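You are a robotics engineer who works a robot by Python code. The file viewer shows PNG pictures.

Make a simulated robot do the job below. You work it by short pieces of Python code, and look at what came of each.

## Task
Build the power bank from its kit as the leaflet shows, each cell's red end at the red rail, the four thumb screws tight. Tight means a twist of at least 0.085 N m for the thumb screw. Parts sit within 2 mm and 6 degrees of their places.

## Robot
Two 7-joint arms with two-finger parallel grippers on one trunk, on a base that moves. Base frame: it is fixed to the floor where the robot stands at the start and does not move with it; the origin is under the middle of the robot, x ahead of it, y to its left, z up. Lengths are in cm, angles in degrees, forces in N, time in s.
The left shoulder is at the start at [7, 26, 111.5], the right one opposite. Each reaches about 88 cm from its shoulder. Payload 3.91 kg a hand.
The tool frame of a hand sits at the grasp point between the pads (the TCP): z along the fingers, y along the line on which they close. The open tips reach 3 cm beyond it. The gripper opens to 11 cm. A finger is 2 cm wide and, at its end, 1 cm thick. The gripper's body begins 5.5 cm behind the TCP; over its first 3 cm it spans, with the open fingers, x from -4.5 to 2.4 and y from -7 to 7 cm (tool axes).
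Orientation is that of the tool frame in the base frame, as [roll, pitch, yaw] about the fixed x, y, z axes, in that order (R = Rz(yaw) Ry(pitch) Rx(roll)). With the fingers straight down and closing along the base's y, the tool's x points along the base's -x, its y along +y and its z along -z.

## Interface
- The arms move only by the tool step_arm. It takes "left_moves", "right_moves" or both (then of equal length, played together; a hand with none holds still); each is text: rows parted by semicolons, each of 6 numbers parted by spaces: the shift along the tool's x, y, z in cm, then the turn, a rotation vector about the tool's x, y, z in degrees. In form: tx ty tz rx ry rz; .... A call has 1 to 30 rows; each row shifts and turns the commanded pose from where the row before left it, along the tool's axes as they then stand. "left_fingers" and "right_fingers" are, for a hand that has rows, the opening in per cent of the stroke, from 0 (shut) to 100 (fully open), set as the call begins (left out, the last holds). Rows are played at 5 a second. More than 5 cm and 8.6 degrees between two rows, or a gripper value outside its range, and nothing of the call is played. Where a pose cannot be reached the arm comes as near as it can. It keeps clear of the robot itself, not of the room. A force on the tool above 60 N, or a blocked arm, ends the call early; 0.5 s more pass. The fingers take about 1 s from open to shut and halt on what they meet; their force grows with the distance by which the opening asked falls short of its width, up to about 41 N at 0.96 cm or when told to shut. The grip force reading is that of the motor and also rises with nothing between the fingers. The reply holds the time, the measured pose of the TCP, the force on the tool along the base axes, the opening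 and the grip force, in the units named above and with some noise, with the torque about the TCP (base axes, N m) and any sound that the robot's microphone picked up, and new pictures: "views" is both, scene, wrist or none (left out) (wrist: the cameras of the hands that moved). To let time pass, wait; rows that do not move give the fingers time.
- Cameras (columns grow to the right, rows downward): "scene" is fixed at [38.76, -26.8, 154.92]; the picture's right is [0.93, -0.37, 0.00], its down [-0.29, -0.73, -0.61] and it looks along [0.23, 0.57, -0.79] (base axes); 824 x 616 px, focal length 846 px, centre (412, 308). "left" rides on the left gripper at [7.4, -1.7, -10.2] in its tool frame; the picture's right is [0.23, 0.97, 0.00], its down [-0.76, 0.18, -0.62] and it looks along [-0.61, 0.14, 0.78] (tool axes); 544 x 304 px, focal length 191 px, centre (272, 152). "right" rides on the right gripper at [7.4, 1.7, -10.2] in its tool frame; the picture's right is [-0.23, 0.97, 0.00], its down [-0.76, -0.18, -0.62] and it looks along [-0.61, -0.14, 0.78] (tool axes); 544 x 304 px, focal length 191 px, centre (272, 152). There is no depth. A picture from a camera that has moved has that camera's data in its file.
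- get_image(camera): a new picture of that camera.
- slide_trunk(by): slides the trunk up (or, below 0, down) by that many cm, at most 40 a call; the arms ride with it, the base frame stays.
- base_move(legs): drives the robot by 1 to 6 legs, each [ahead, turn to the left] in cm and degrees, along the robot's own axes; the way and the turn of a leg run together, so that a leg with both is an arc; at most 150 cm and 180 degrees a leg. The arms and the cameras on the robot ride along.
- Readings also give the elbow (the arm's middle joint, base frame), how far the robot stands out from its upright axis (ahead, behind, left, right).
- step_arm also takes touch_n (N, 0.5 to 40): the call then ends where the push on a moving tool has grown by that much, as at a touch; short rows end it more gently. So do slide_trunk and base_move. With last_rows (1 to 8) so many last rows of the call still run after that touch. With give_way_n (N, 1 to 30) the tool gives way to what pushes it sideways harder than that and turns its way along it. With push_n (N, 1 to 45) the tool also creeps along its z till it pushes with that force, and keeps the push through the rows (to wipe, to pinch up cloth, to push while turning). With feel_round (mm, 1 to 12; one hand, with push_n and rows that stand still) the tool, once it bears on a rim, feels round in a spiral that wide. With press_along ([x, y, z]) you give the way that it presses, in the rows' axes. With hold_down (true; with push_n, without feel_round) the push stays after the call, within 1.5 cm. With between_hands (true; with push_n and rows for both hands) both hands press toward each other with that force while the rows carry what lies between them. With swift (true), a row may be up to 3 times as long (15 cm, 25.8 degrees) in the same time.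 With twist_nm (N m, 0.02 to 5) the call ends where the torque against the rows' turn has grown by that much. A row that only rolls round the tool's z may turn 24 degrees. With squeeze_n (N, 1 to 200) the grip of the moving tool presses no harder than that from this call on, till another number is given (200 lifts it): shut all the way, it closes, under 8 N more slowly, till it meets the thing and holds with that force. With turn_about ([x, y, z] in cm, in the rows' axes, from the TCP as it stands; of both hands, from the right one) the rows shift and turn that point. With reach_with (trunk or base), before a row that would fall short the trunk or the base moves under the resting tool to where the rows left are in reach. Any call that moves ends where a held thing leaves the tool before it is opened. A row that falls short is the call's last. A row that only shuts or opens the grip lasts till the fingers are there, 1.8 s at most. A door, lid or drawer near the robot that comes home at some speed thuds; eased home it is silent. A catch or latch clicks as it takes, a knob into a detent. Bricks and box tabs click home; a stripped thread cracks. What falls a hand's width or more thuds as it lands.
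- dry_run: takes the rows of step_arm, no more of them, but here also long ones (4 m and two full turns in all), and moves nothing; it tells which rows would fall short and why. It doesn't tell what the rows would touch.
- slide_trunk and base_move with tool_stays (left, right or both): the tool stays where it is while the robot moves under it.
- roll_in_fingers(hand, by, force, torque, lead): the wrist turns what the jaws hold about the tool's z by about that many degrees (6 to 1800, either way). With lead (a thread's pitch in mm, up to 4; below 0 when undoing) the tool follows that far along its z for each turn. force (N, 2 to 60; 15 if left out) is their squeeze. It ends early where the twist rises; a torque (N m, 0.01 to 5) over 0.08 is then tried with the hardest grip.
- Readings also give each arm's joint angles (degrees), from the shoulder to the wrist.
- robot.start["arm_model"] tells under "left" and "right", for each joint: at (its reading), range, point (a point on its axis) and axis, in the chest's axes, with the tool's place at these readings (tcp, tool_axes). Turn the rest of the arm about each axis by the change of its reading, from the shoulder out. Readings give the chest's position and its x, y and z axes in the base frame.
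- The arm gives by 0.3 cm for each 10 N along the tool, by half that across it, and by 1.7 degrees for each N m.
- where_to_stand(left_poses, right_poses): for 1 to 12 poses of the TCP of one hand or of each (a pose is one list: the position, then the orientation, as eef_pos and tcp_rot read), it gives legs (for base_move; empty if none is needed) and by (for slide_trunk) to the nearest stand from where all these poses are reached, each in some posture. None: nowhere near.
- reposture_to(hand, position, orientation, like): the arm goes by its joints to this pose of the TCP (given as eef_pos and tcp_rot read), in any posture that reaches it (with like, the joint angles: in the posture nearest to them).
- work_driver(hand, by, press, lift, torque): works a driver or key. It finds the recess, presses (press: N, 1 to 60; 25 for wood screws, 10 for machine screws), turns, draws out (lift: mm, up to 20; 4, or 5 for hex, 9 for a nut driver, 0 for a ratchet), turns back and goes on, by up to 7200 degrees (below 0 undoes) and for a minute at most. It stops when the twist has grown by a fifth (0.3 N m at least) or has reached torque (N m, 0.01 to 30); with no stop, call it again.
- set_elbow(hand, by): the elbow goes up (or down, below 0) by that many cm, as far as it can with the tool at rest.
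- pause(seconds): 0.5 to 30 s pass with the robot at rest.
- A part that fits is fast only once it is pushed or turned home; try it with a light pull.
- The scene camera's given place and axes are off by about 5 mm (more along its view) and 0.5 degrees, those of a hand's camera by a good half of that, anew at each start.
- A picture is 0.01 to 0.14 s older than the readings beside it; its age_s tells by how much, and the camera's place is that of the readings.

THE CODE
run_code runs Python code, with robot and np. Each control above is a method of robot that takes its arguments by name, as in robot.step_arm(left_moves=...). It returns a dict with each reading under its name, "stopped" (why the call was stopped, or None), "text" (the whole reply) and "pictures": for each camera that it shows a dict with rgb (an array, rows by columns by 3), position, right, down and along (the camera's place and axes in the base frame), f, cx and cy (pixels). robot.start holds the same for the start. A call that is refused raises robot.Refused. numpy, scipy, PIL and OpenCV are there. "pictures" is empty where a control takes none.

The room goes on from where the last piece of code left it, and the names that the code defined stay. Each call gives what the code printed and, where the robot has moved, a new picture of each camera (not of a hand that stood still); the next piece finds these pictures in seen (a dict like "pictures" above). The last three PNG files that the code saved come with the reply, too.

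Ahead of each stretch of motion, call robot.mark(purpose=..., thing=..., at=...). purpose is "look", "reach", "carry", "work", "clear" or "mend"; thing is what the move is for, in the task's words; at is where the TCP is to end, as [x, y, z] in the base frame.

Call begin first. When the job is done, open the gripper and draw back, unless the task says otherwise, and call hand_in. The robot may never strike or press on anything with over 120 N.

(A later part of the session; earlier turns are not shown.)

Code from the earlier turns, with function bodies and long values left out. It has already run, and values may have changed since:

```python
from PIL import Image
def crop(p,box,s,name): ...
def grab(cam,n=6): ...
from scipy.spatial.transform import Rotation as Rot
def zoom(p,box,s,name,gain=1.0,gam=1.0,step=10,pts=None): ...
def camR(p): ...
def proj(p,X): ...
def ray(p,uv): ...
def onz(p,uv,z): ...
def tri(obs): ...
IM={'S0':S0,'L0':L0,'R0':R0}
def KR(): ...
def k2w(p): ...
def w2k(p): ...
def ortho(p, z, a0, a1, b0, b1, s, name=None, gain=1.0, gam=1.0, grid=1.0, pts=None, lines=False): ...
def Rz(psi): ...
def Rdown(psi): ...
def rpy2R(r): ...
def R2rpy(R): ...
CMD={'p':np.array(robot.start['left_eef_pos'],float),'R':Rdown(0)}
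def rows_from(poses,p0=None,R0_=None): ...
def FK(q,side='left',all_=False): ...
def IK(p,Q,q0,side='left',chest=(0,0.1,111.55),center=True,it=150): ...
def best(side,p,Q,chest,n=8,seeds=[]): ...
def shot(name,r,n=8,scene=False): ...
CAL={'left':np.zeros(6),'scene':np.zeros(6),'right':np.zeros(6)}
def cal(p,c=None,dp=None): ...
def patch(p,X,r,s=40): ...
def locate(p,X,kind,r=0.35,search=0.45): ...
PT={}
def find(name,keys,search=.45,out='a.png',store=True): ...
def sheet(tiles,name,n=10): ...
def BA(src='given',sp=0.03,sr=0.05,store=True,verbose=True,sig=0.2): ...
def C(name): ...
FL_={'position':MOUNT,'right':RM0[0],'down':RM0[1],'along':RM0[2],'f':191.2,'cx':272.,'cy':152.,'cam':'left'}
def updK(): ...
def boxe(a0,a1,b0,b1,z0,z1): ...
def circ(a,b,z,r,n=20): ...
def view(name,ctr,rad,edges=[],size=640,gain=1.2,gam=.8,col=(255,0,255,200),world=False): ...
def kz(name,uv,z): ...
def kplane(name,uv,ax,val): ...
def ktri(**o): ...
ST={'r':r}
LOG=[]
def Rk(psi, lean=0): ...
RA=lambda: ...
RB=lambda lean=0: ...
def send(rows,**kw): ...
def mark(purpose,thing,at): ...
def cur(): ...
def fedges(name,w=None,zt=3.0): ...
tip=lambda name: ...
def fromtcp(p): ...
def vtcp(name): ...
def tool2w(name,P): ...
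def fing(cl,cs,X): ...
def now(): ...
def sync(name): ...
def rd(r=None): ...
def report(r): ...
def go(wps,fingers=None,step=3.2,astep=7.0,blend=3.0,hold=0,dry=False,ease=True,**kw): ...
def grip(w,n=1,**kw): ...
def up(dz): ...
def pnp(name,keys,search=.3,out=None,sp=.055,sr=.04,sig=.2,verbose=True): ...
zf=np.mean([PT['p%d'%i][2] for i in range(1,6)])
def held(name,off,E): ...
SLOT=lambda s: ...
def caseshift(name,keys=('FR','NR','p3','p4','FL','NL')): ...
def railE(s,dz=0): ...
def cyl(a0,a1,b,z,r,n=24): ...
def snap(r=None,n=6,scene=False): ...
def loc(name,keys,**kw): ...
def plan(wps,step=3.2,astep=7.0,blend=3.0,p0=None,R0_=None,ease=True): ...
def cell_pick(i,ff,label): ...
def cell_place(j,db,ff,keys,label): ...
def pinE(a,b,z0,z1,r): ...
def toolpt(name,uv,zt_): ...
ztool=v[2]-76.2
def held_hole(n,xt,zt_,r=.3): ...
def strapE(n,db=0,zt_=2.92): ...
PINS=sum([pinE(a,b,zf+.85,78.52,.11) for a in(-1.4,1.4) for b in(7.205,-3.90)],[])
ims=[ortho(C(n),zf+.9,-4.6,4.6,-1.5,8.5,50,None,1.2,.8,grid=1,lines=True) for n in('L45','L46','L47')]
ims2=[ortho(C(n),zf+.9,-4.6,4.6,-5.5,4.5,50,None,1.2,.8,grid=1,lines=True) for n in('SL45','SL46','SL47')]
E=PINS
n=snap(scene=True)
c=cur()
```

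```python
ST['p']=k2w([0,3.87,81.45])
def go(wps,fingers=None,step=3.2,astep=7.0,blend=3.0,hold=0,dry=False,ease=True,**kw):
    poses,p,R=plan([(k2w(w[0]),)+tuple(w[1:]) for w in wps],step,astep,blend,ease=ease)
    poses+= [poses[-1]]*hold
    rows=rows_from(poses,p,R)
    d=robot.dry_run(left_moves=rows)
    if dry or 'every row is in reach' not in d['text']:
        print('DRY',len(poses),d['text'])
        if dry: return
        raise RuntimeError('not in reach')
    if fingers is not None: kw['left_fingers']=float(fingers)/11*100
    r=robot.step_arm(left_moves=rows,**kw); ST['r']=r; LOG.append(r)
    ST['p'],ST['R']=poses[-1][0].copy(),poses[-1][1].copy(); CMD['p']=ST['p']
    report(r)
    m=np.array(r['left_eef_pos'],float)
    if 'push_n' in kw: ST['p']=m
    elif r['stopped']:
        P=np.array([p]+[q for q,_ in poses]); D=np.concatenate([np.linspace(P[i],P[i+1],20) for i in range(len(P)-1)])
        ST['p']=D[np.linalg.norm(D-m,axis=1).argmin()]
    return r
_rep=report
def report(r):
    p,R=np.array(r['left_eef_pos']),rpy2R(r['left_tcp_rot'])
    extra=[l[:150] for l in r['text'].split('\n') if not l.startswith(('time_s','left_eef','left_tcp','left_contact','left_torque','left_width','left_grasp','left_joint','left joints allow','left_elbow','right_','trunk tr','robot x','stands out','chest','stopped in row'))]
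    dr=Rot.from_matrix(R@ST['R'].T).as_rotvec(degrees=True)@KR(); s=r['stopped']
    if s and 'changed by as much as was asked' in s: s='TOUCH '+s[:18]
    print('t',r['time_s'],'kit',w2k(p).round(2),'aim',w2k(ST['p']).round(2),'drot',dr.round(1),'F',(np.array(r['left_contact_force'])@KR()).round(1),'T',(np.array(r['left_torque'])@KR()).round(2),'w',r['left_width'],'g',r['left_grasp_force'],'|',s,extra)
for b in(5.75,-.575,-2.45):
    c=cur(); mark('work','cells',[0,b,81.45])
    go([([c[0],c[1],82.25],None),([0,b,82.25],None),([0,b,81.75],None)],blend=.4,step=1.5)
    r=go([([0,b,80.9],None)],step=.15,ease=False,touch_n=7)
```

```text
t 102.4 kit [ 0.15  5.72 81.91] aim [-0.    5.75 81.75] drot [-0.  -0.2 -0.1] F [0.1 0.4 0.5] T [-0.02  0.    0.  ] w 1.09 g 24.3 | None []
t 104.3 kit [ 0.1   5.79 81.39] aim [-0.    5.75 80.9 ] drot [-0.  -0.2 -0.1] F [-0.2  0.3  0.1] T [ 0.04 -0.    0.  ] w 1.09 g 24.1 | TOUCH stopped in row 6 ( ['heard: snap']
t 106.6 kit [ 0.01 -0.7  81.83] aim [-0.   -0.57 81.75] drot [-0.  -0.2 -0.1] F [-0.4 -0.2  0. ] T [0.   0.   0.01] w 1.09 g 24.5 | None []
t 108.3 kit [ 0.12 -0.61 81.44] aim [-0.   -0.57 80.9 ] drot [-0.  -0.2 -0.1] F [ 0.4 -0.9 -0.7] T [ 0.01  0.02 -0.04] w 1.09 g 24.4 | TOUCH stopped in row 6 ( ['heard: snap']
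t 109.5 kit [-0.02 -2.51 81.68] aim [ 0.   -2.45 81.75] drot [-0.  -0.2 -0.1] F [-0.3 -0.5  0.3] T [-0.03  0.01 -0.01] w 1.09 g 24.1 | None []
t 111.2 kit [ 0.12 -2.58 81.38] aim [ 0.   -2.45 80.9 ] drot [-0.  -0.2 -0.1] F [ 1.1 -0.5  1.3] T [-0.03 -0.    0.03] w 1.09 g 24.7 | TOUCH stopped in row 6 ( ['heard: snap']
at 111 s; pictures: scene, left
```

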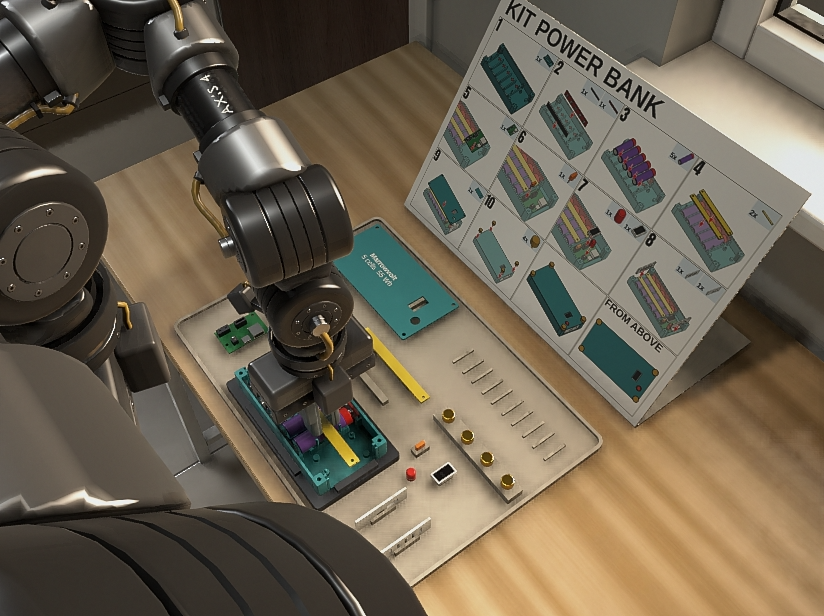

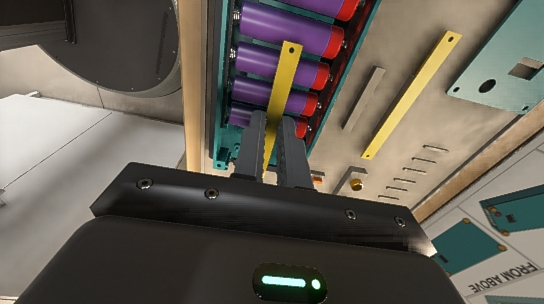

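```python
c=cur(); T=np.array([-1.42,1.69,81.45]); mark('carry','first yellow strap',T)
go([([c[0],c[1],82.4],None),(T+[0,0,.95],None),(T+[0,0,.5],None)],blend=.4,step=1.2,hold=1)
n=snap(scene=True); v=loc(n,['FL','NL']); uv,X,tp=held_hole(n,5.52,ztool); print(X,tp); sync(n)
d=np.array([-1.41,7.205,0])-X; d[2]=0; print(d)
r=go([(v+d+[0,0,81.8-v[2]],None),(v+d+[0,0,81.2-v[2]],None)],step=.12,blend=.03,ease=False,touch_n=4)
n=snap(scene=True); v=loc(n,['FL','NL']); print(held_hole(n,5.52,ztool))
sheet([view(n,[-1.4,7,78.5],1.5,PINS),view('S'+n,[-1.4,-3.9,78.5],1.5,PINS),view(n,[-1.4,7,78.5],1.5),view('S'+n,[-1.4,-3.9,78.5],1.5)],'a.png',2)
```

```text
t 113.5 kit [-1.46  1.6  82.13] aim [-1.42  1.69 81.95] drot [-0.  -0.2 -0.1] F [-0.1  0.1 -0.7] T [-0.03  0.03  0.01] w 1.09 g 24.0 | None []
L49 dp [-0.031  0.068  0.014  0.008  0.005  0.02 ] vtcp [-1.364  1.729 82.134] aim [-1.42  1.69 81.95] {}
[-1.339  7.238 79.186] [5.506 0.016 2.953]
[-0.071 -0.033  0.   ]
t 115.5 kit [-1.43  1.55 81.47] aim [-1.44  1.7  81.2 ] drot [-0.  -0.2 -0.1] F [-0.2  0.7  1.2] T [-0.01 -0.01 -0.03] w 1.09 g 24.4 | TOUCH stopped in row 7 ( []
L50 dp [-0.037  0.059 -0.018  0.007  0.007  0.018] vtcp [-1.444  1.652 81.489] aim [-1.435  1.696 81.473] {}
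(array([291.595,  50.276]), array([-1.417,  7.18 , 78.539]), array([5.527, 0.017, 2.953]))
at 116 s; pictures: scene, left, a.png
```

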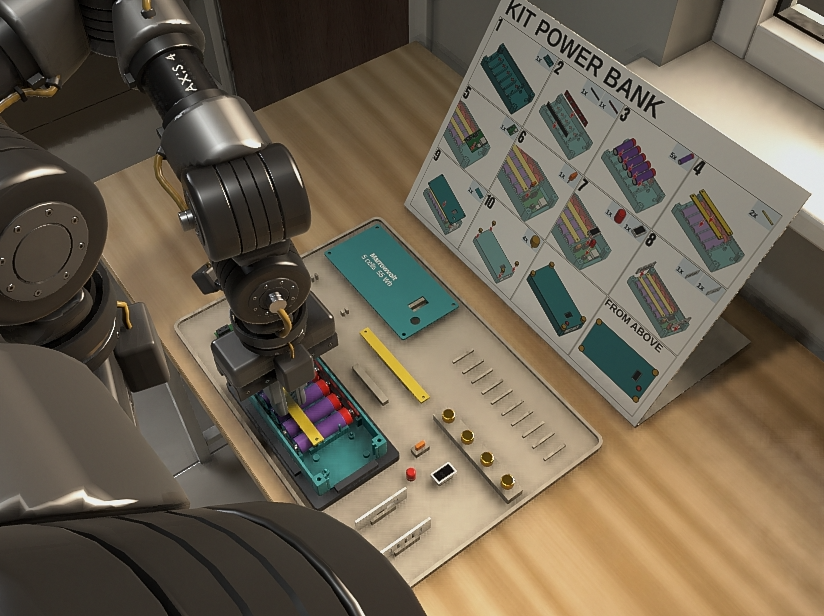

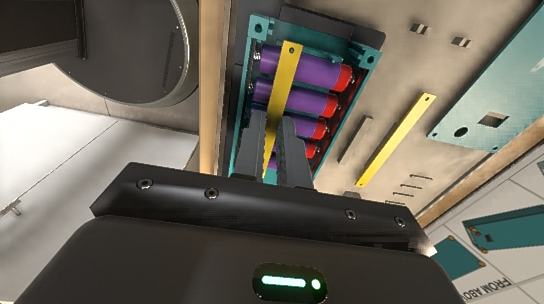

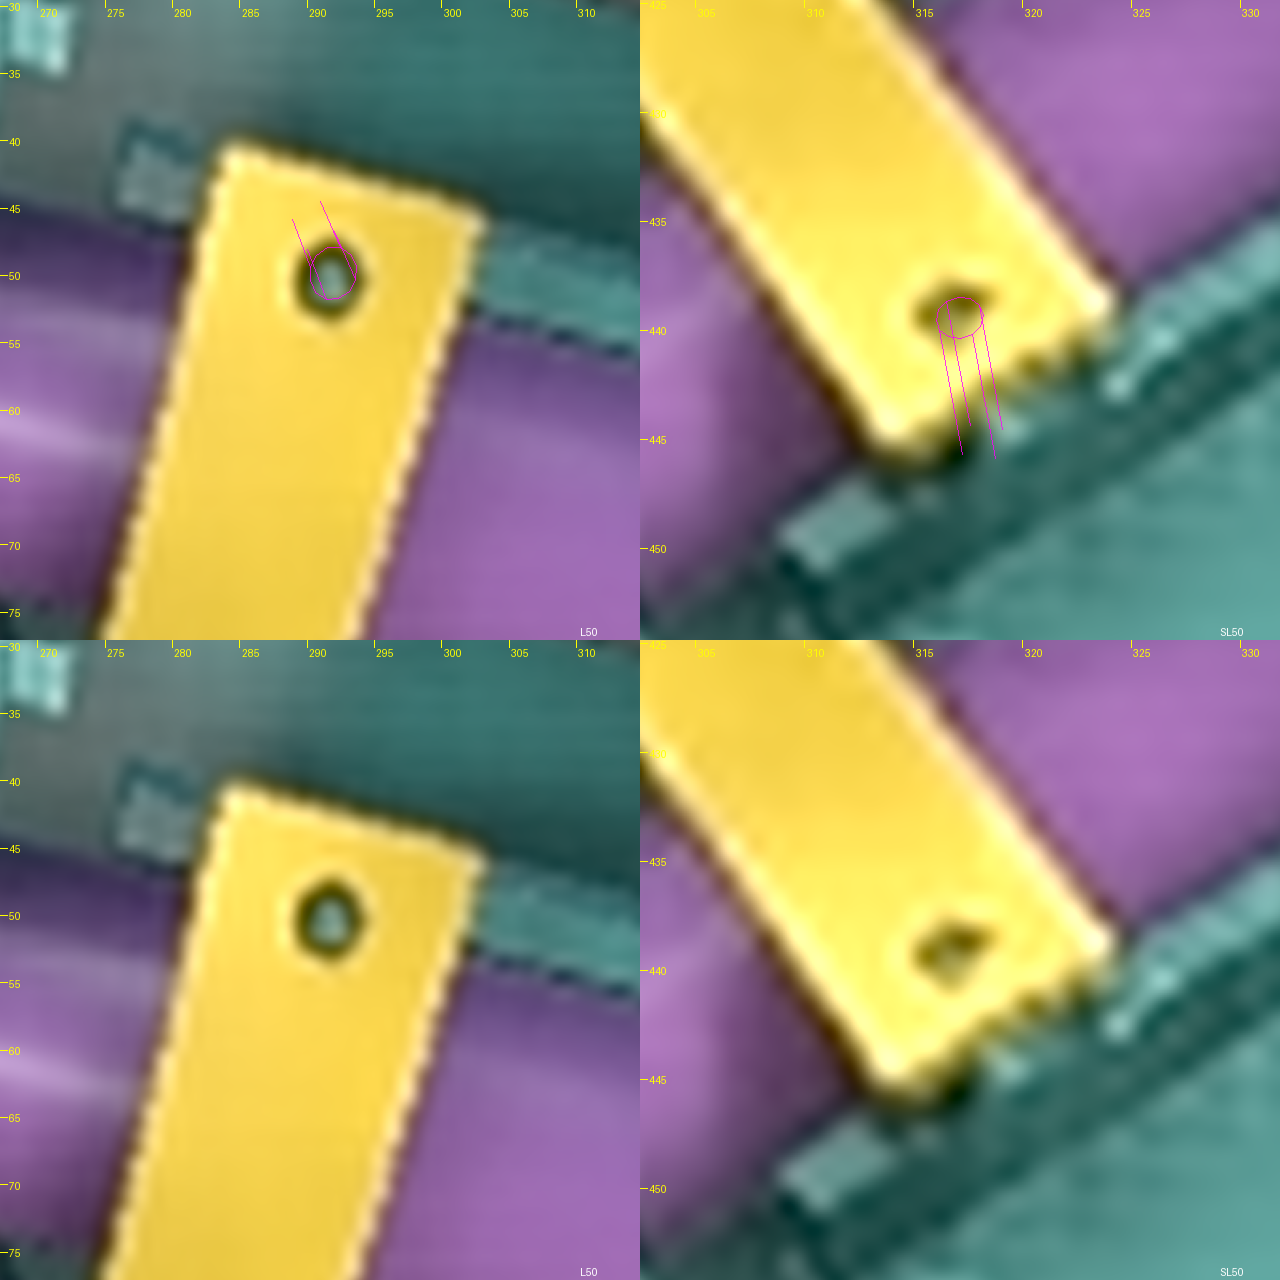

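```python
sync(n); c=cur()
mark('clear','first yellow strap',c+[0,0,.7]); grip(1.7)
go([(c+[0,0,.7],None)],step=.7,ease=False)
mark('work','first yellow strap',c+[0,0,.2]); grip(0.2)
r=go([(c+[0,0,-.4],None)],step=.15,ease=False,touch_n=7)
n=snap(scene=True); v=loc(n,['FL','NL'])
E=PINS+boxe(-2.02,-.78,-4.3,7.6,78.3,78.5)
sheet([view(n,[-1.4,5,78.5],3.5,E),view('S'+n,[-1.4,-2,78.5],3.5,E)],'a.png',2)
```

```text
t 116.6 kit [-1.4   1.57 81.47] aim [-1.44  1.65 81.49] drot [-0.  -0.2 -0.1] F [-0.8  1.2  0.9] T [ 0.02  0.05 -0.01] w 1.91 g 0.0 | None ['left_mean force: [-0.47, -0.01, 0.37]']
t 117.9 kit [-1.33  1.58 82.07] aim [-1.44  1.65 82.19] drot [-0.  -0.2 -0.1] F [ 0.9  0.7 -0.7] T [-0.   -0.02  0.02] w 1.72 g 0.1 | None []
t 118.9 kit [-1.28  1.61 82.03] aim [-1.44  1.65 82.19] drot [-0.  -0.1 -0.1] F [-0.  -0.2  0. ] T [-0.04 -0.02  0.02] w 0.0 g 7.6 | None ['left_mean force: [0.09, -0.23, 0.1]']
t 121.1 kit [-1.35  1.6  81.68] aim [-1.44  1.65 81.09] drot [-0.1 -0.2 -0.1] F [1.4 0.3 7.1] T [-0.31 -0.35  0.01] w 0.0 g 7.5 | TOUCH stopped in row 8 ( []
L51 dp [ 0.018  0.014  0.012  0.001 -0.001  0.021] vtcp [-1.381  1.635 81.741] aim [-1.444  1.652 81.682] {'FL': (np.float64(0.1), np.float64(-0.4))}
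at 122 s; pictures: scene, left, a.png
```

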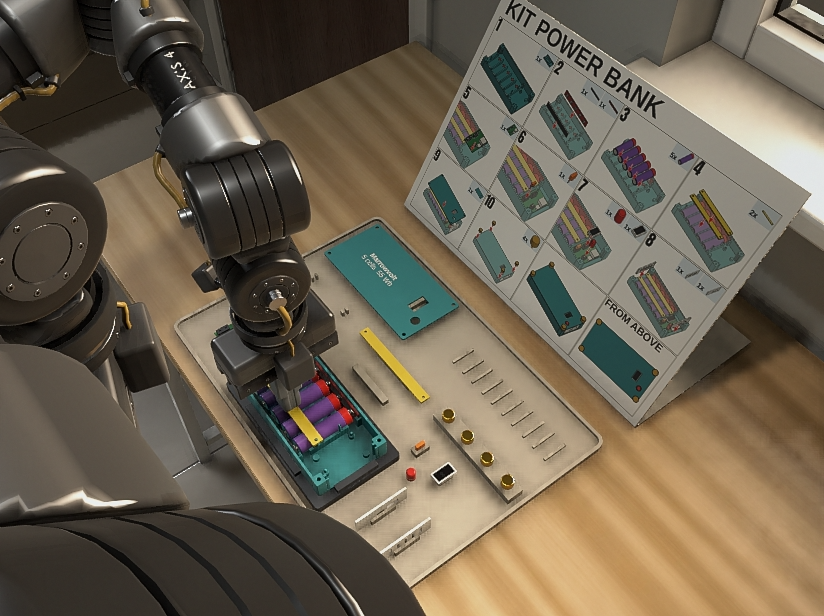

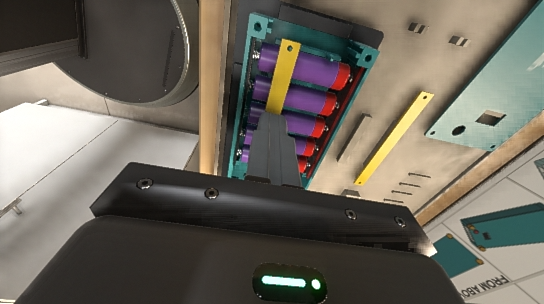

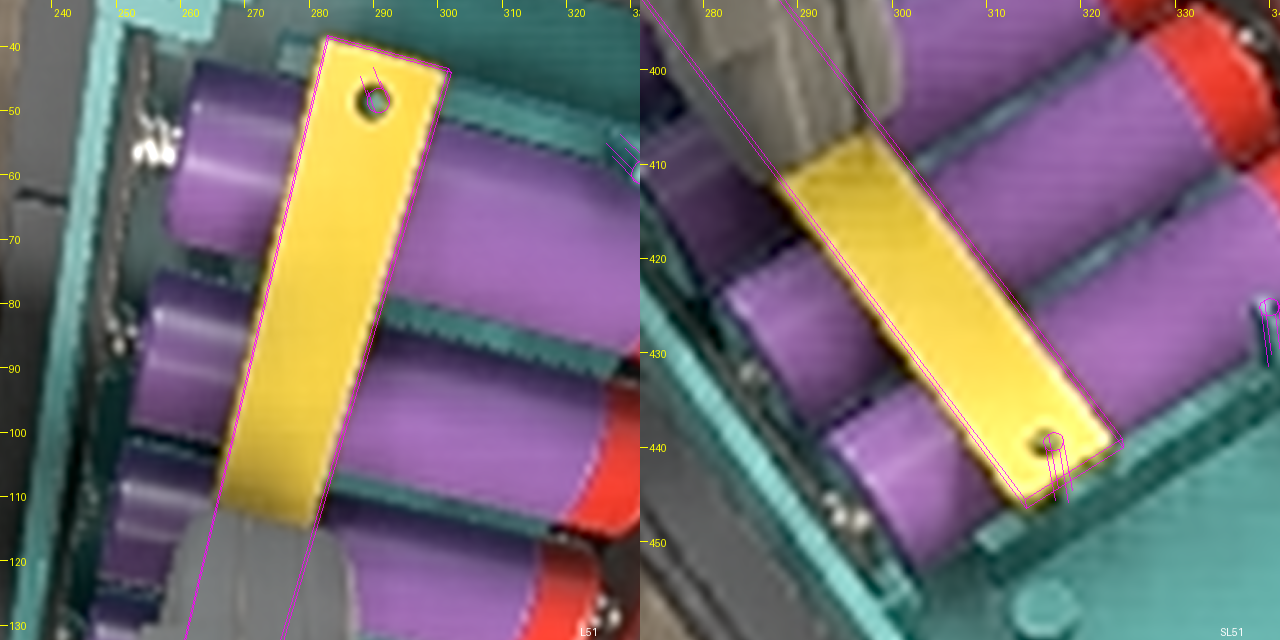

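```python
ST['p']=k2w([-1.42,1.65,81.65])
c=cur(); T=np.array([4.58,0.6,81.37]); mark('work','red rail',T)
go([([c[0],c[1],82.7],None),(T+[0,0,1.3],Rk(-90,-5)),(T+[0,0,.75],None)],fingers=1.0,blend=.5,step=1.4,hold=1)
n=snap(); v=loc(n,['FL','s2L']); sync(n); print(w2k(tool2w(n,[0,-IM[n]['w']/2,3.17])))
e=3.82-w2k(tool2w(n,[0,-IM[n]['w']/2,3.17]))[0]
r=go([([v[0]+e,v[1],81.9],None),([v[0]+e,v[1],80.8],None)],step=.15,blend=.03,ease=False,touch_n=8)
n=snap(scene=True); v=loc(n,['FL','s2L']); print(w2k(tool2w(n,[0,-IM[n]['w']/2,3.17])))
sheet([view(n,[3.8,2,78.3],2.5),view('S'+n,[3.8,0,78.3],2.5)],'a.png',2)
```

```text
t 124.8 kit [ 4.41  0.58 82.17] aim [ 4.58  0.6  82.12] drot [ 0.2 -0.1 -0.1] F [ 0.  -1.  -0.7] T [0.   0.01 0.04] w 1.01 g 0.1 | None []
L52 dp [ 0.016  0.052 -0.064  0.007  0.006  0.001] vtcp [ 4.481  0.669 82.08 ] aim [ 4.58  0.6  82.12] {}
[ 3.706  0.68  78.965]
t 127.3 kit [ 4.42  0.6  81.38] aim [ 4.59  0.67 80.8 ] drot [ 0.2 -0.1 -0.1] F [-0.4 -0.2  1.2] T [-0.01  0.    0.  ] w 1.01 g 0.5 | TOUCH stopped in row 9 ( []
L53 dp [ 0.084  0.085  0.016  0.009 -0.013 -0.003] vtcp [ 4.631  0.641 81.4  ] aim [ 4.595  0.669 81.383] {}
[ 3.856  0.649 78.285]
at 127 s; pictures: scene, left, a.png
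```

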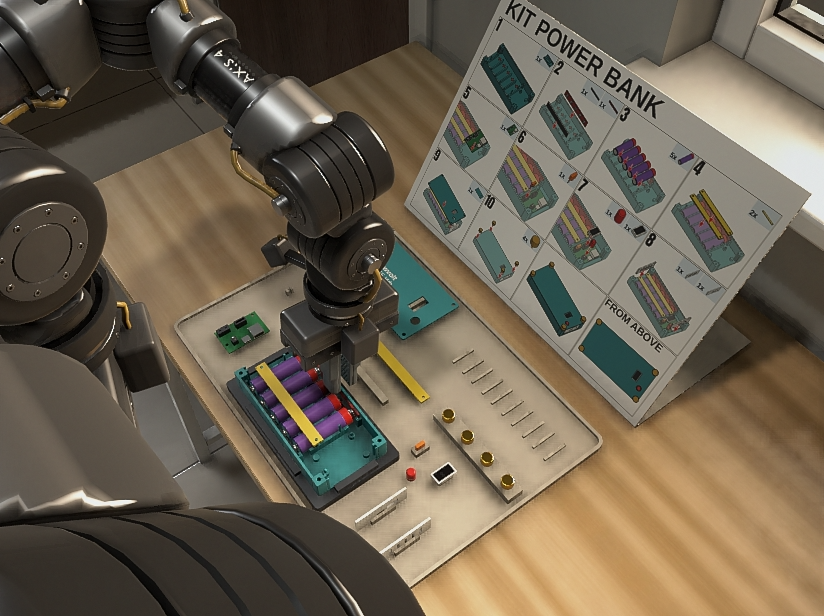

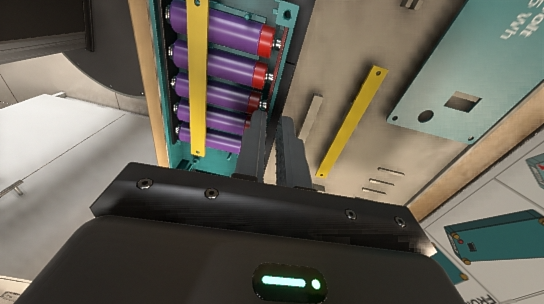

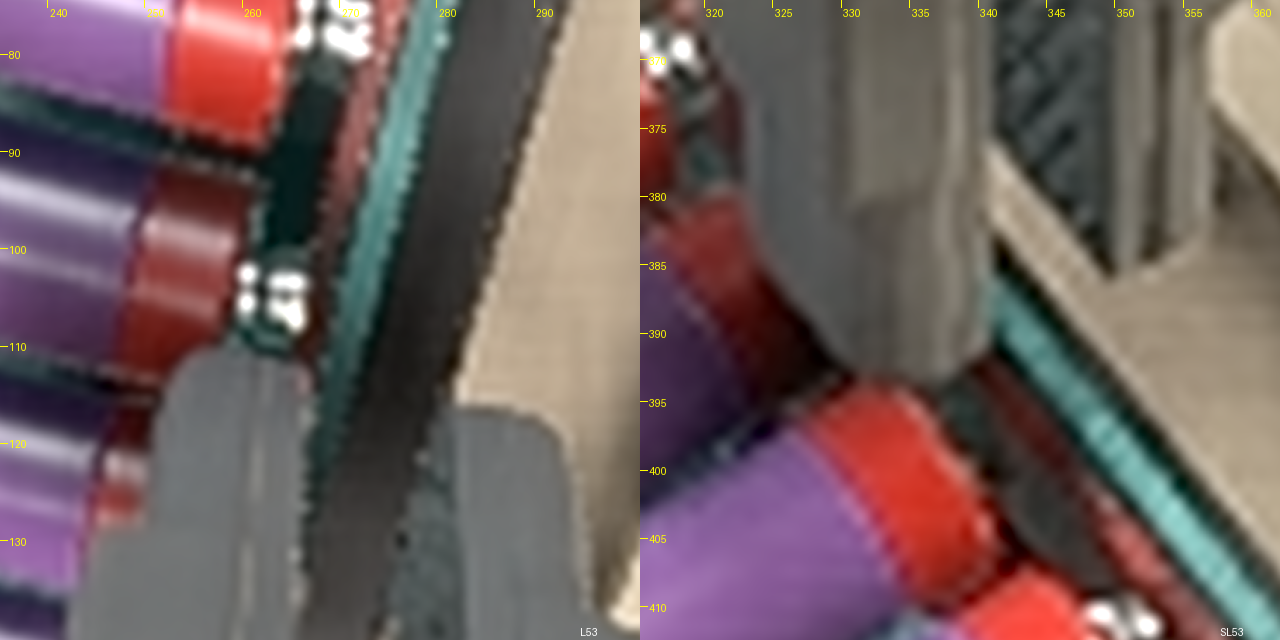

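```python
sync(n); c=cur(); T=np.array([11.265,0.38,79.14])
mark('reach','second yellow strap',T)
go([([c[0],c[1],82.8],None),(T+[0,0,3.2],RA()),(T+[0,0,.05],RA())],fingers=2.1,blend=1.4,step=1.8,hold=1)
n=snap(scene=True); v=loc(n,['s2L','lidNR','lidBtn'],out='b.png'); print(v-T)
E=[tuple(k2w(e)) for e in boxe(10.64,11.89,-5.57,6.33,76.0,76.2)]
sheet([view(n,tool2w(n,[0,0,3]),3,fedges(n)+E,world=True,size=500),view('S'+n,tool2w(n,[0,0,3]),3,fedges(n)+E,world=True,size=500)],'a.png',2)
```

```text
t 129.7 kit [11.18  0.34 78.91] aim [11.26  0.38 79.19] drot [ 0.1  0.1 -0.1] F [-0.7 -1.   0. ] T [ 0.02 -0.   -0.01] w 2.15 g 0.0 | None []
L54 dp [ 0.036 -0.032  0.043 -0.005 -0.009 -0.007] vtcp [11.255  0.32  78.99 ] aim [11.265  0.38  79.19 ] {}
[-0.01 -0.06 -0.15]
at 130 s; pictures: scene, left, b.png, a.png
```

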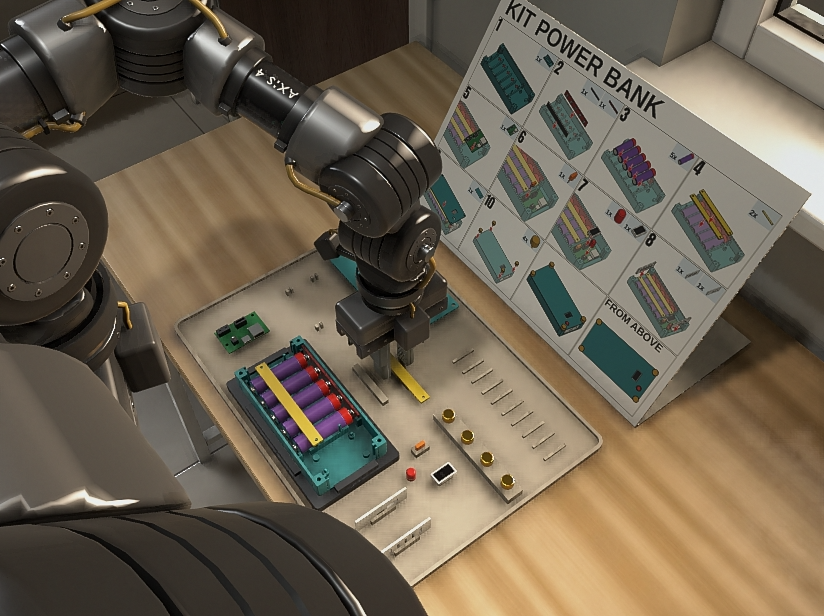

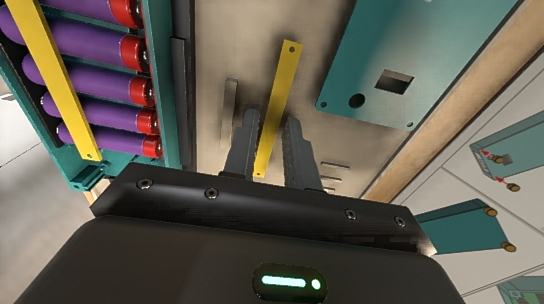

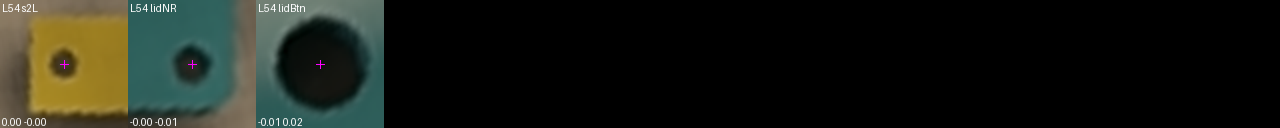

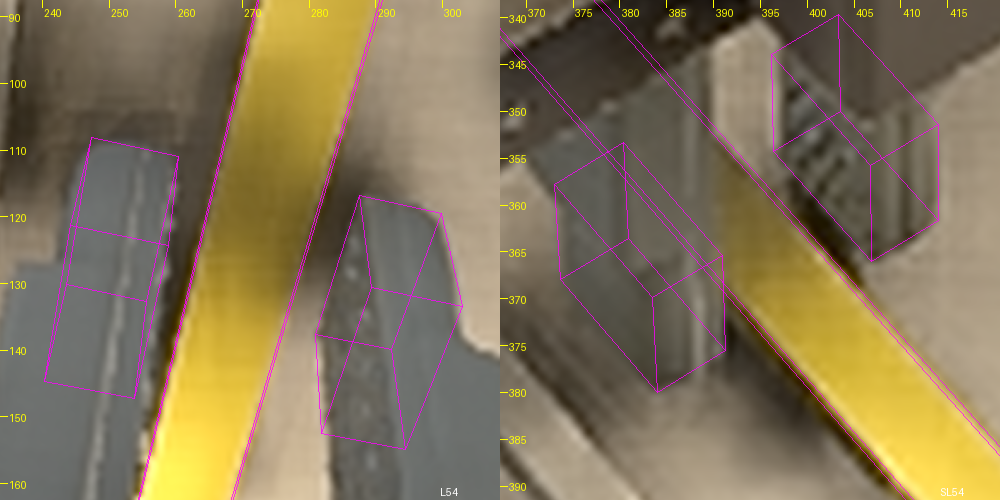

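```python
sync(n); go([([11.26,0.36,79.13],None)])
r=grip(0); n=snap(); v=loc(n,['lidNR','lidBtn','s2L']); ztool=v[2]-76.2
uv,X,_=locate(C(n),PT['s2L'],'dark',.3,.2); tp=toolpt(n,uv,ztool); print('hole in tool',tp,uv,ztool)
T=np.array([1.39,7.205-tp[0],81.45]); mark('carry','second yellow strap',T); c=cur()
go([([c[0],c[1],83.4],None),(T+[0,0,2.0],None),(T+[0,0,.55],None)],blend=1.6,step=2.2,hold=1)
n=snap(scene=True); v=loc(n,['FL','NL']); uv,X,tp=held_hole(n,tp[0],ztool); print(X,tp); sync(n)
E=strapE(n,tp[0]-5.55,ztool)+PINS
sheet([view(n,[1.4,7,78.9],1.5,E,size=500),view('S'+n,[1.4,-3.9,78.9],1.5,E,size=500)],'a.png',2)
print(caseshift('S'+n,('FR','NR')))
```

```text
t 130.3 kit [11.22  0.34 79.19] aim [11.26  0.36 79.13] drot [ 0.1  0.1 -0.1] F [ 0.  -0.2 -0.2] T [-0.01 -0.03  0.02] w 2.15 g 0.1 | None []
t 131.2 kit [11.23  0.33 79.09] aim [11.26  0.36 79.13] drot [ 0.1  0.1 -0.1] F [ 0.5 -0.9 -0.7] T [ 0.02 -0.    0.  ] w 1.11 g 23.3 | None ['left_mean force: [0.0, -0.06, 0.07]']
L55 dp [-0.     0.079 -0.043  0.012  0.004  0.015] vtcp [11.25   0.377 79.074] aim [11.26  0.36 79.13] {}
hole in tool [5.554 0.016 2.874] [291.801  50.045] 2.874277366921973
t 133.9 kit [ 1.36  1.75 82.24] aim [ 1.39  1.65 82.  ] drot [ 0.1  0.1 -0.1] F [ 1.  -0.6 -0.2] T [-0.01  0.02  0.  ] w 1.11 g 23.1 | None []
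L56 dp [ 0.011  0.016 -0.018  0.002  0.     0.016] vtcp [ 1.383  1.734 82.165] aim [ 1.39   1.651 82.   ] {}
[ 1.387  7.28  79.292] [5.544 0.005 2.874]
{'FR': array([-0.037,  0.024]), 'NR': array([-0.035,  0.024])}
at 134 s; pictures: scene, left, a.png
```

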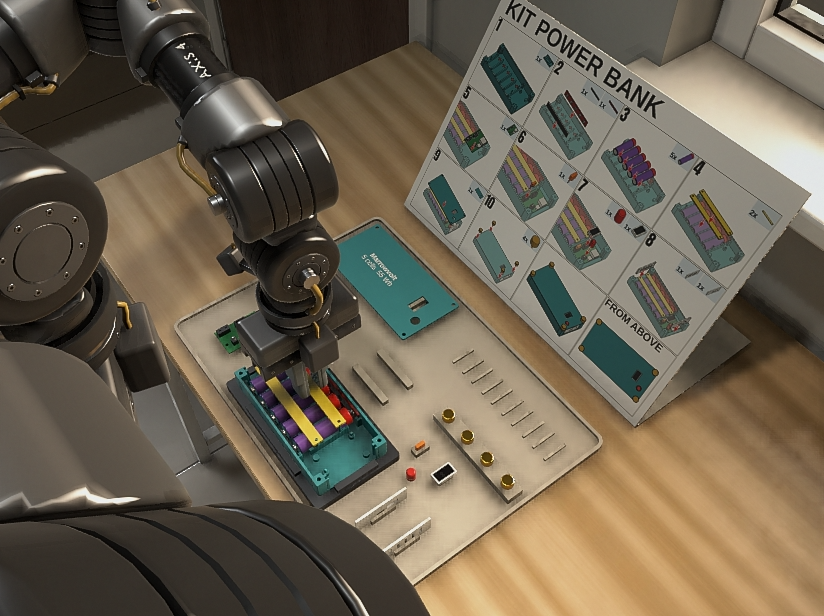

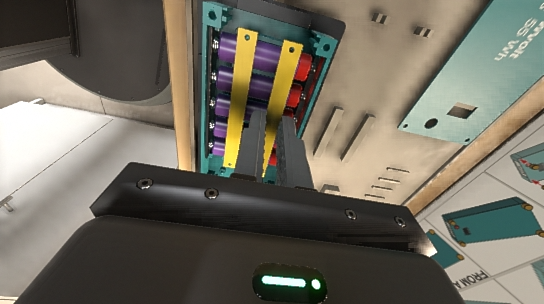

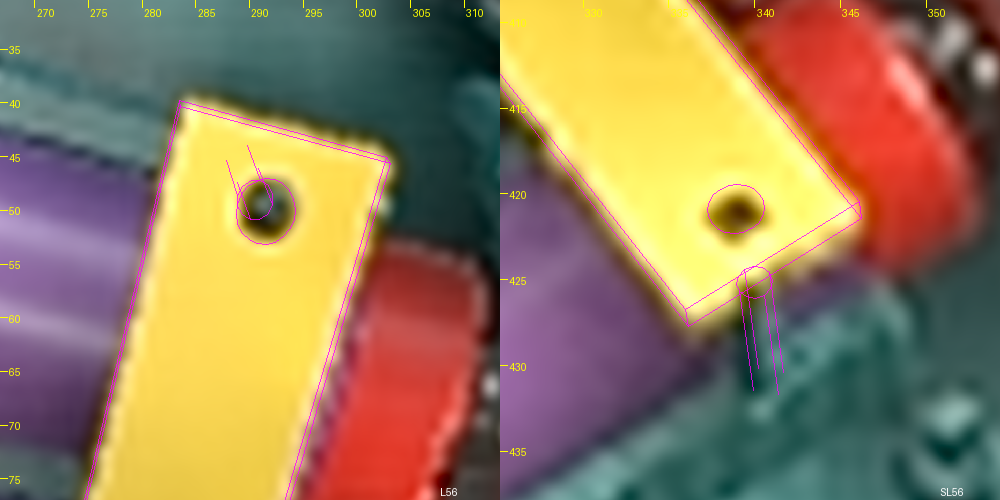

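```python
d=np.array([1.41,7.205,0])-X; d[2]=0; print(d)
r=go([(v+d+[0,0,81.8-v[2]],None),(v+d+[0,0,81.1-v[2]],None)],step=.12,blend=.03,ease=False,touch_n=4)
n=snap(scene=True); v=loc(n,['FL','NL']); print(held_hole(n,5.55,ztool))
sheet([view(n,[1.4,7,78.5],1.5,PINS,size=500),view('S'+n,[1.4,-3.9,78.5],1.5,PINS,size=500),view(n,[1.4,7,78.5],1.5,size=500),view('S'+n,[1.4,-3.9,78.5],1.5,size=500)],'a.png',2)
```

```text
[ 0.023 -0.075  0.   ]
t 136.0 kit [ 1.49  1.72 81.51] aim [ 1.41  1.66 81.1 ] drot [ 0.   0.1 -0.1] F [-0.6 -0.3  0.9] T [-0.01 -0.02 -0.01] w 1.11 g 23.7 | TOUCH stopped in row 8 ( []
L57 dp [-0.034 -0.009  0.028 -0.002  0.006  0.014] vtcp [ 1.391  1.687 81.51 ] aim [ 1.406  1.659 81.508] {}
(array([291.665,  50.066]), array([ 1.399,  7.238, 78.636]), array([5.551, 0.008, 2.874]))
at 136 s; pictures: scene, left, a.png
```

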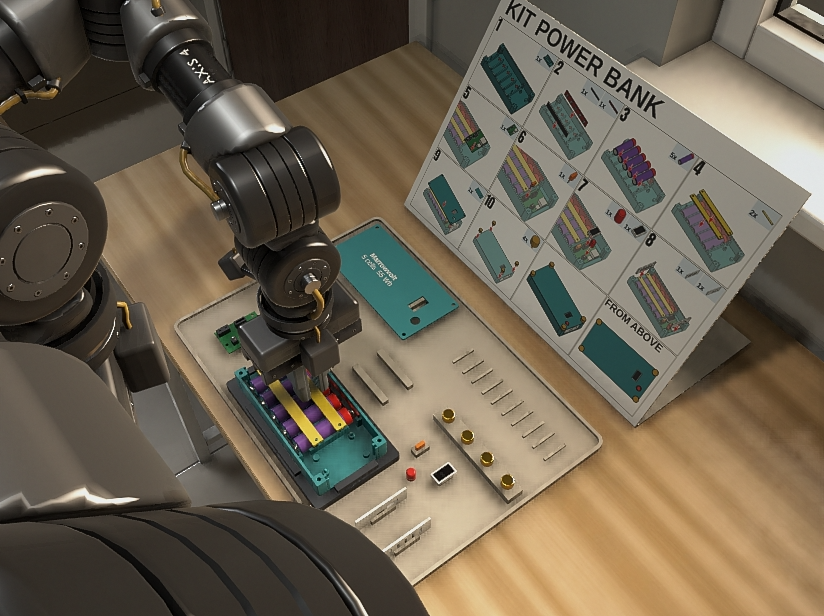

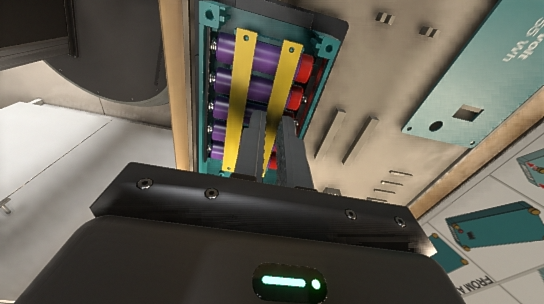

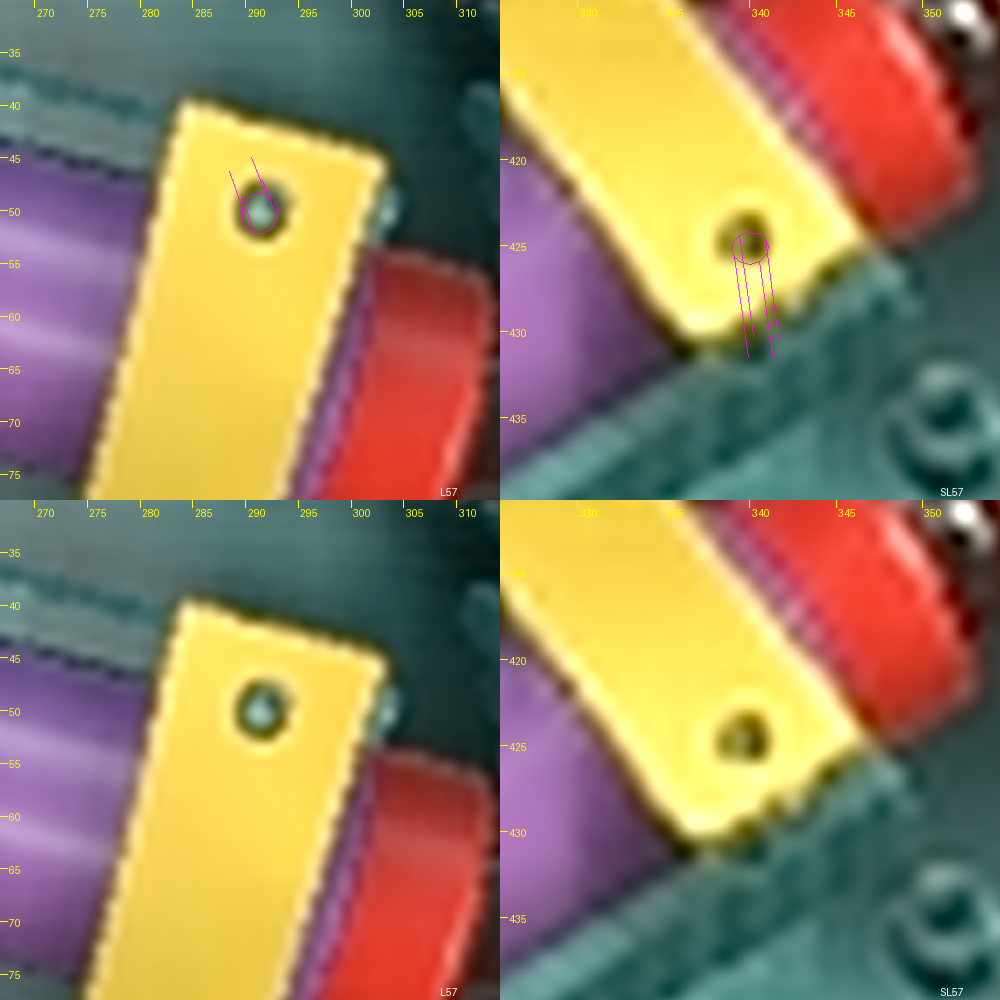

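```python
sync(n); mark('clear','second yellow strap',cur()); grip(1.7)
n=snap(scene=True); v=loc(n,['FL','NL']); sync(n)
E=PINS+boxe(.78,2.02,-4.3,7.6,78.3,78.5)
sheet([view(n,[1.4,5,78.5],3.5,E,size=500),view('S'+n,[1.4,-2,78.5],3.5,E,size=500)],'a.png',2)
ims=[ortho(C(m),76.0,-3.2,3.0,12.2,17,100,None,1.3,.75,grid=.5,lines=True) for m in('L2','L4','S0')]
Image.fromarray(np.hstack(ims)).save('b.png')
ims=[ortho(C(m),zf+.35,-4.4,4.4,-9,-3.4,88,None,1.3,.75,grid=.5,lines=True) for m in('L22','L21','S0')]
Image.fromarray(np.hstack(ims)).save('c.png')
```

```text
t 136.7 kit [ 1.5   1.74 81.49] aim [ 1.39  1.69 81.51] drot [ 0.   0.1 -0.1] F [ 0.2  0.1 -0.3] T [ 0.03 -0.01  0.05] w 1.68 g 0.0 | None ['left_mean force: [-0.1, -0.01, 0.27]']
L58 dp [-0.027 -0.008  0.034 -0.002  0.005  0.015] vtcp [ 1.411  1.697 81.496] aim [ 1.391  1.687 81.51 ] {}
at 138 s; pictures: scene, left, a.png, b.png, c.png
```

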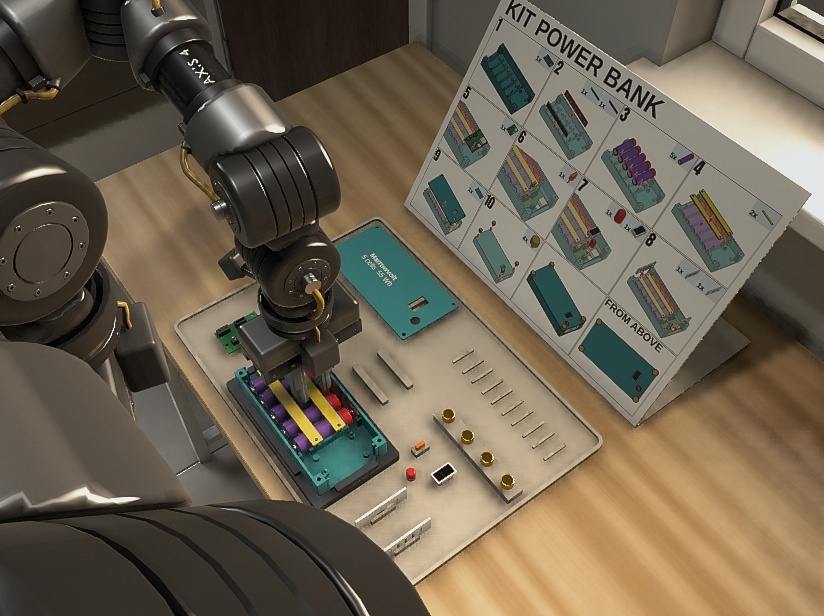

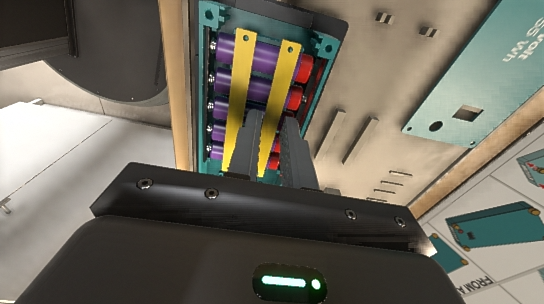

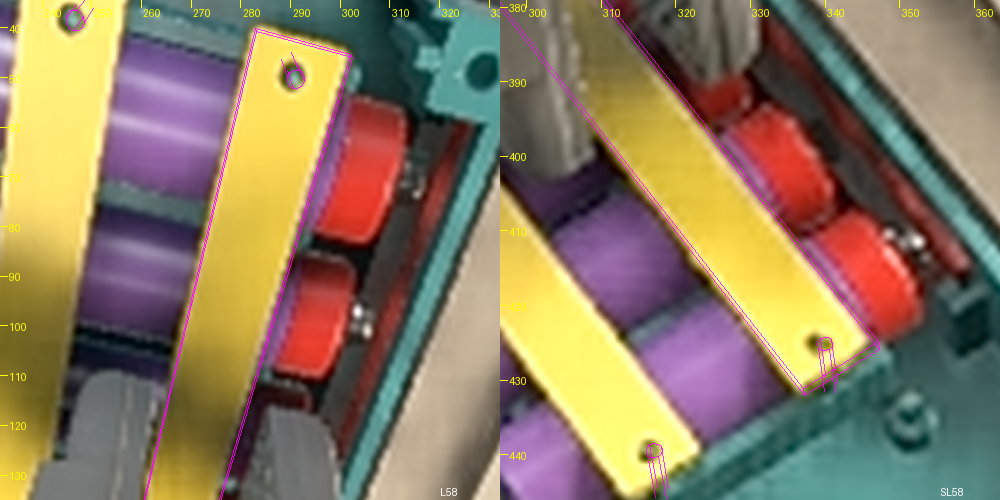

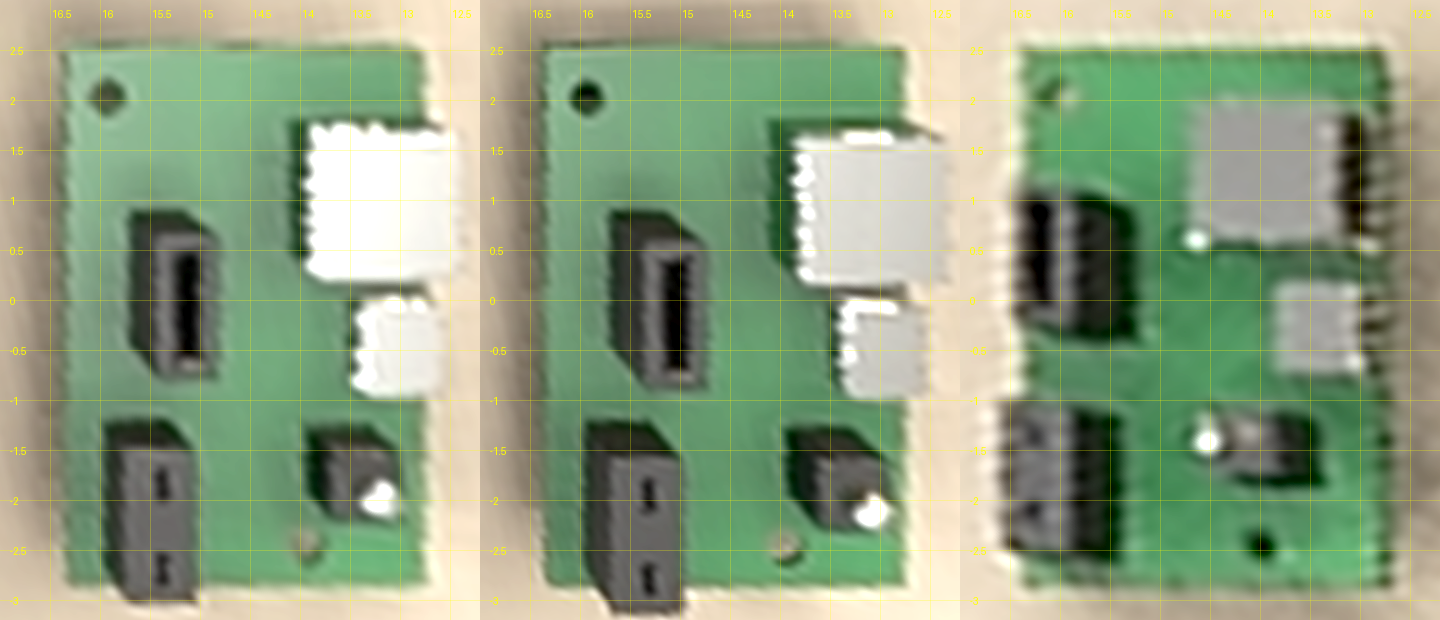

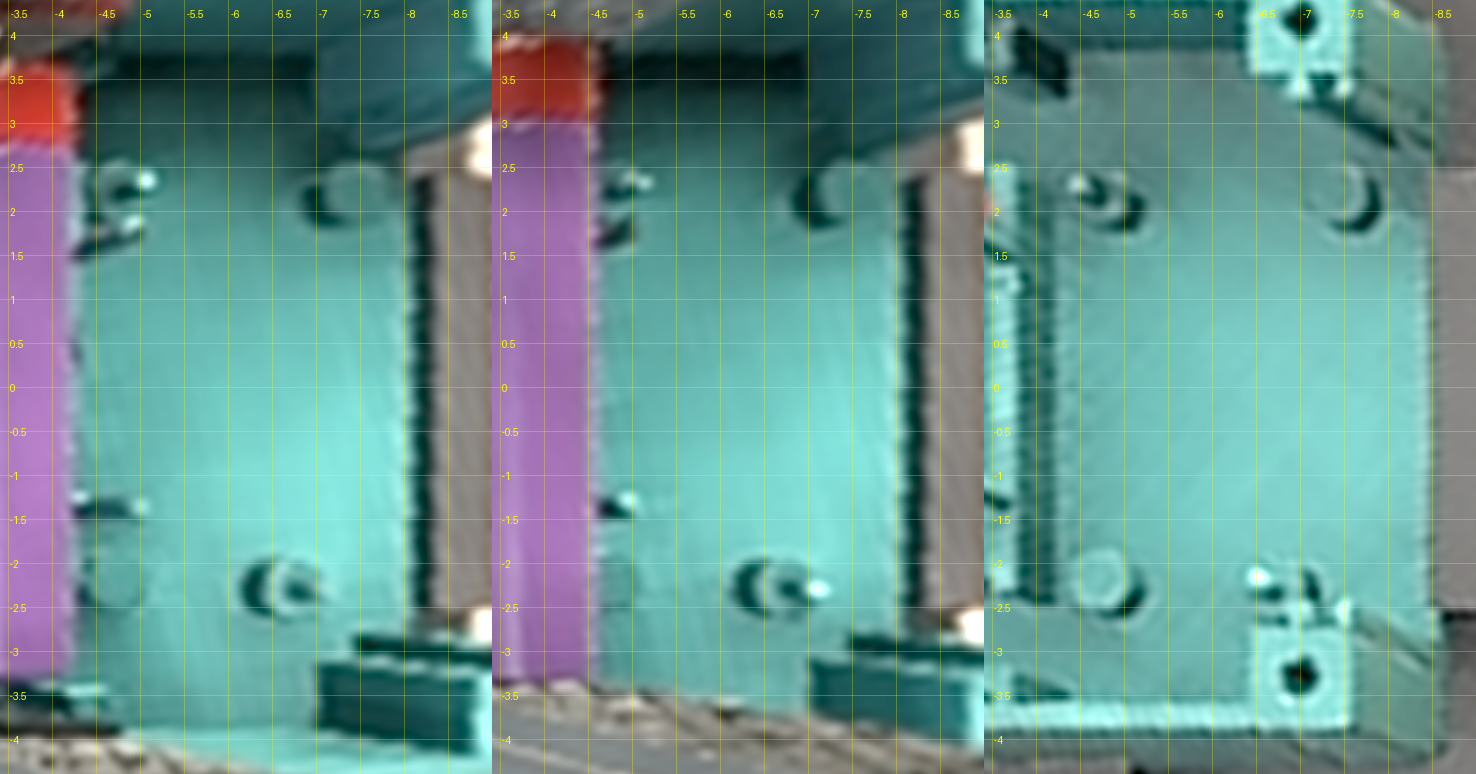

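```python
def toolx(uv,x=1.0):
    p=cal(FL_,CAL['left']); d=ray(p,uv); return p['position']+d*(x-p['position'][0])/d[0]
for uv in[(259,110.5),(246.5,109.5),(243.5,115),(241.3,127.3),(234,127.5),(288.6,116.8),(300.5,121),(303.3,138.5),(311,142)]: print(uv,toolx(uv),np.abs(toolx(uv)[1])-1.135)
BP=sum([pinE(a,b,zf+.35,zf+.85,.12)+circ(a,b,zf+.35,.33) for a,b in((2.2,-4.70),(-2.29,-6.68))],[])+circ(-2.2,-4.7,zf+.35,.33)+circ(2.2,-7.46,zf+.35,.33)
t=[]
for a,b in((2.2,-4.70),(-2.29,-6.68),(2.2,-7.46)):
    t+=[view(m,[a,b,zf+.5],.9,BP,size=300,gain=1.4,gam=.75) for m in('S0','L22','L21','L27','L18')]
sheet(t,'a.png',5)
```

```text
(259, 110.5) [ 1.    -1.183  3.028] 0.04806837980155021
(246.5, 109.5) [ 1.    -2.113  2.753] 0.977526125685513
(243.5, 115) [ 1.    -2.226  1.831] 1.090985085472253
(241.3, 127.3) [ 1.    -2.169  0.185] 1.0343197542127476
(234, 127.5) [ 1.    -2.604 -0.007] 1.4685882244370825
(288.6, 116.8) [1.    1.163 3.047] 0.027908913139488067
(300.5, 121) [1.    2.104 2.776] 0.9692330426036058
(303.3, 138.5) [1.    2.01  0.344] 0.8754562463273412
(311, 142) [1.    2.52  0.104] 1.3854595045143572
at 138 s; pictures: a.png
```

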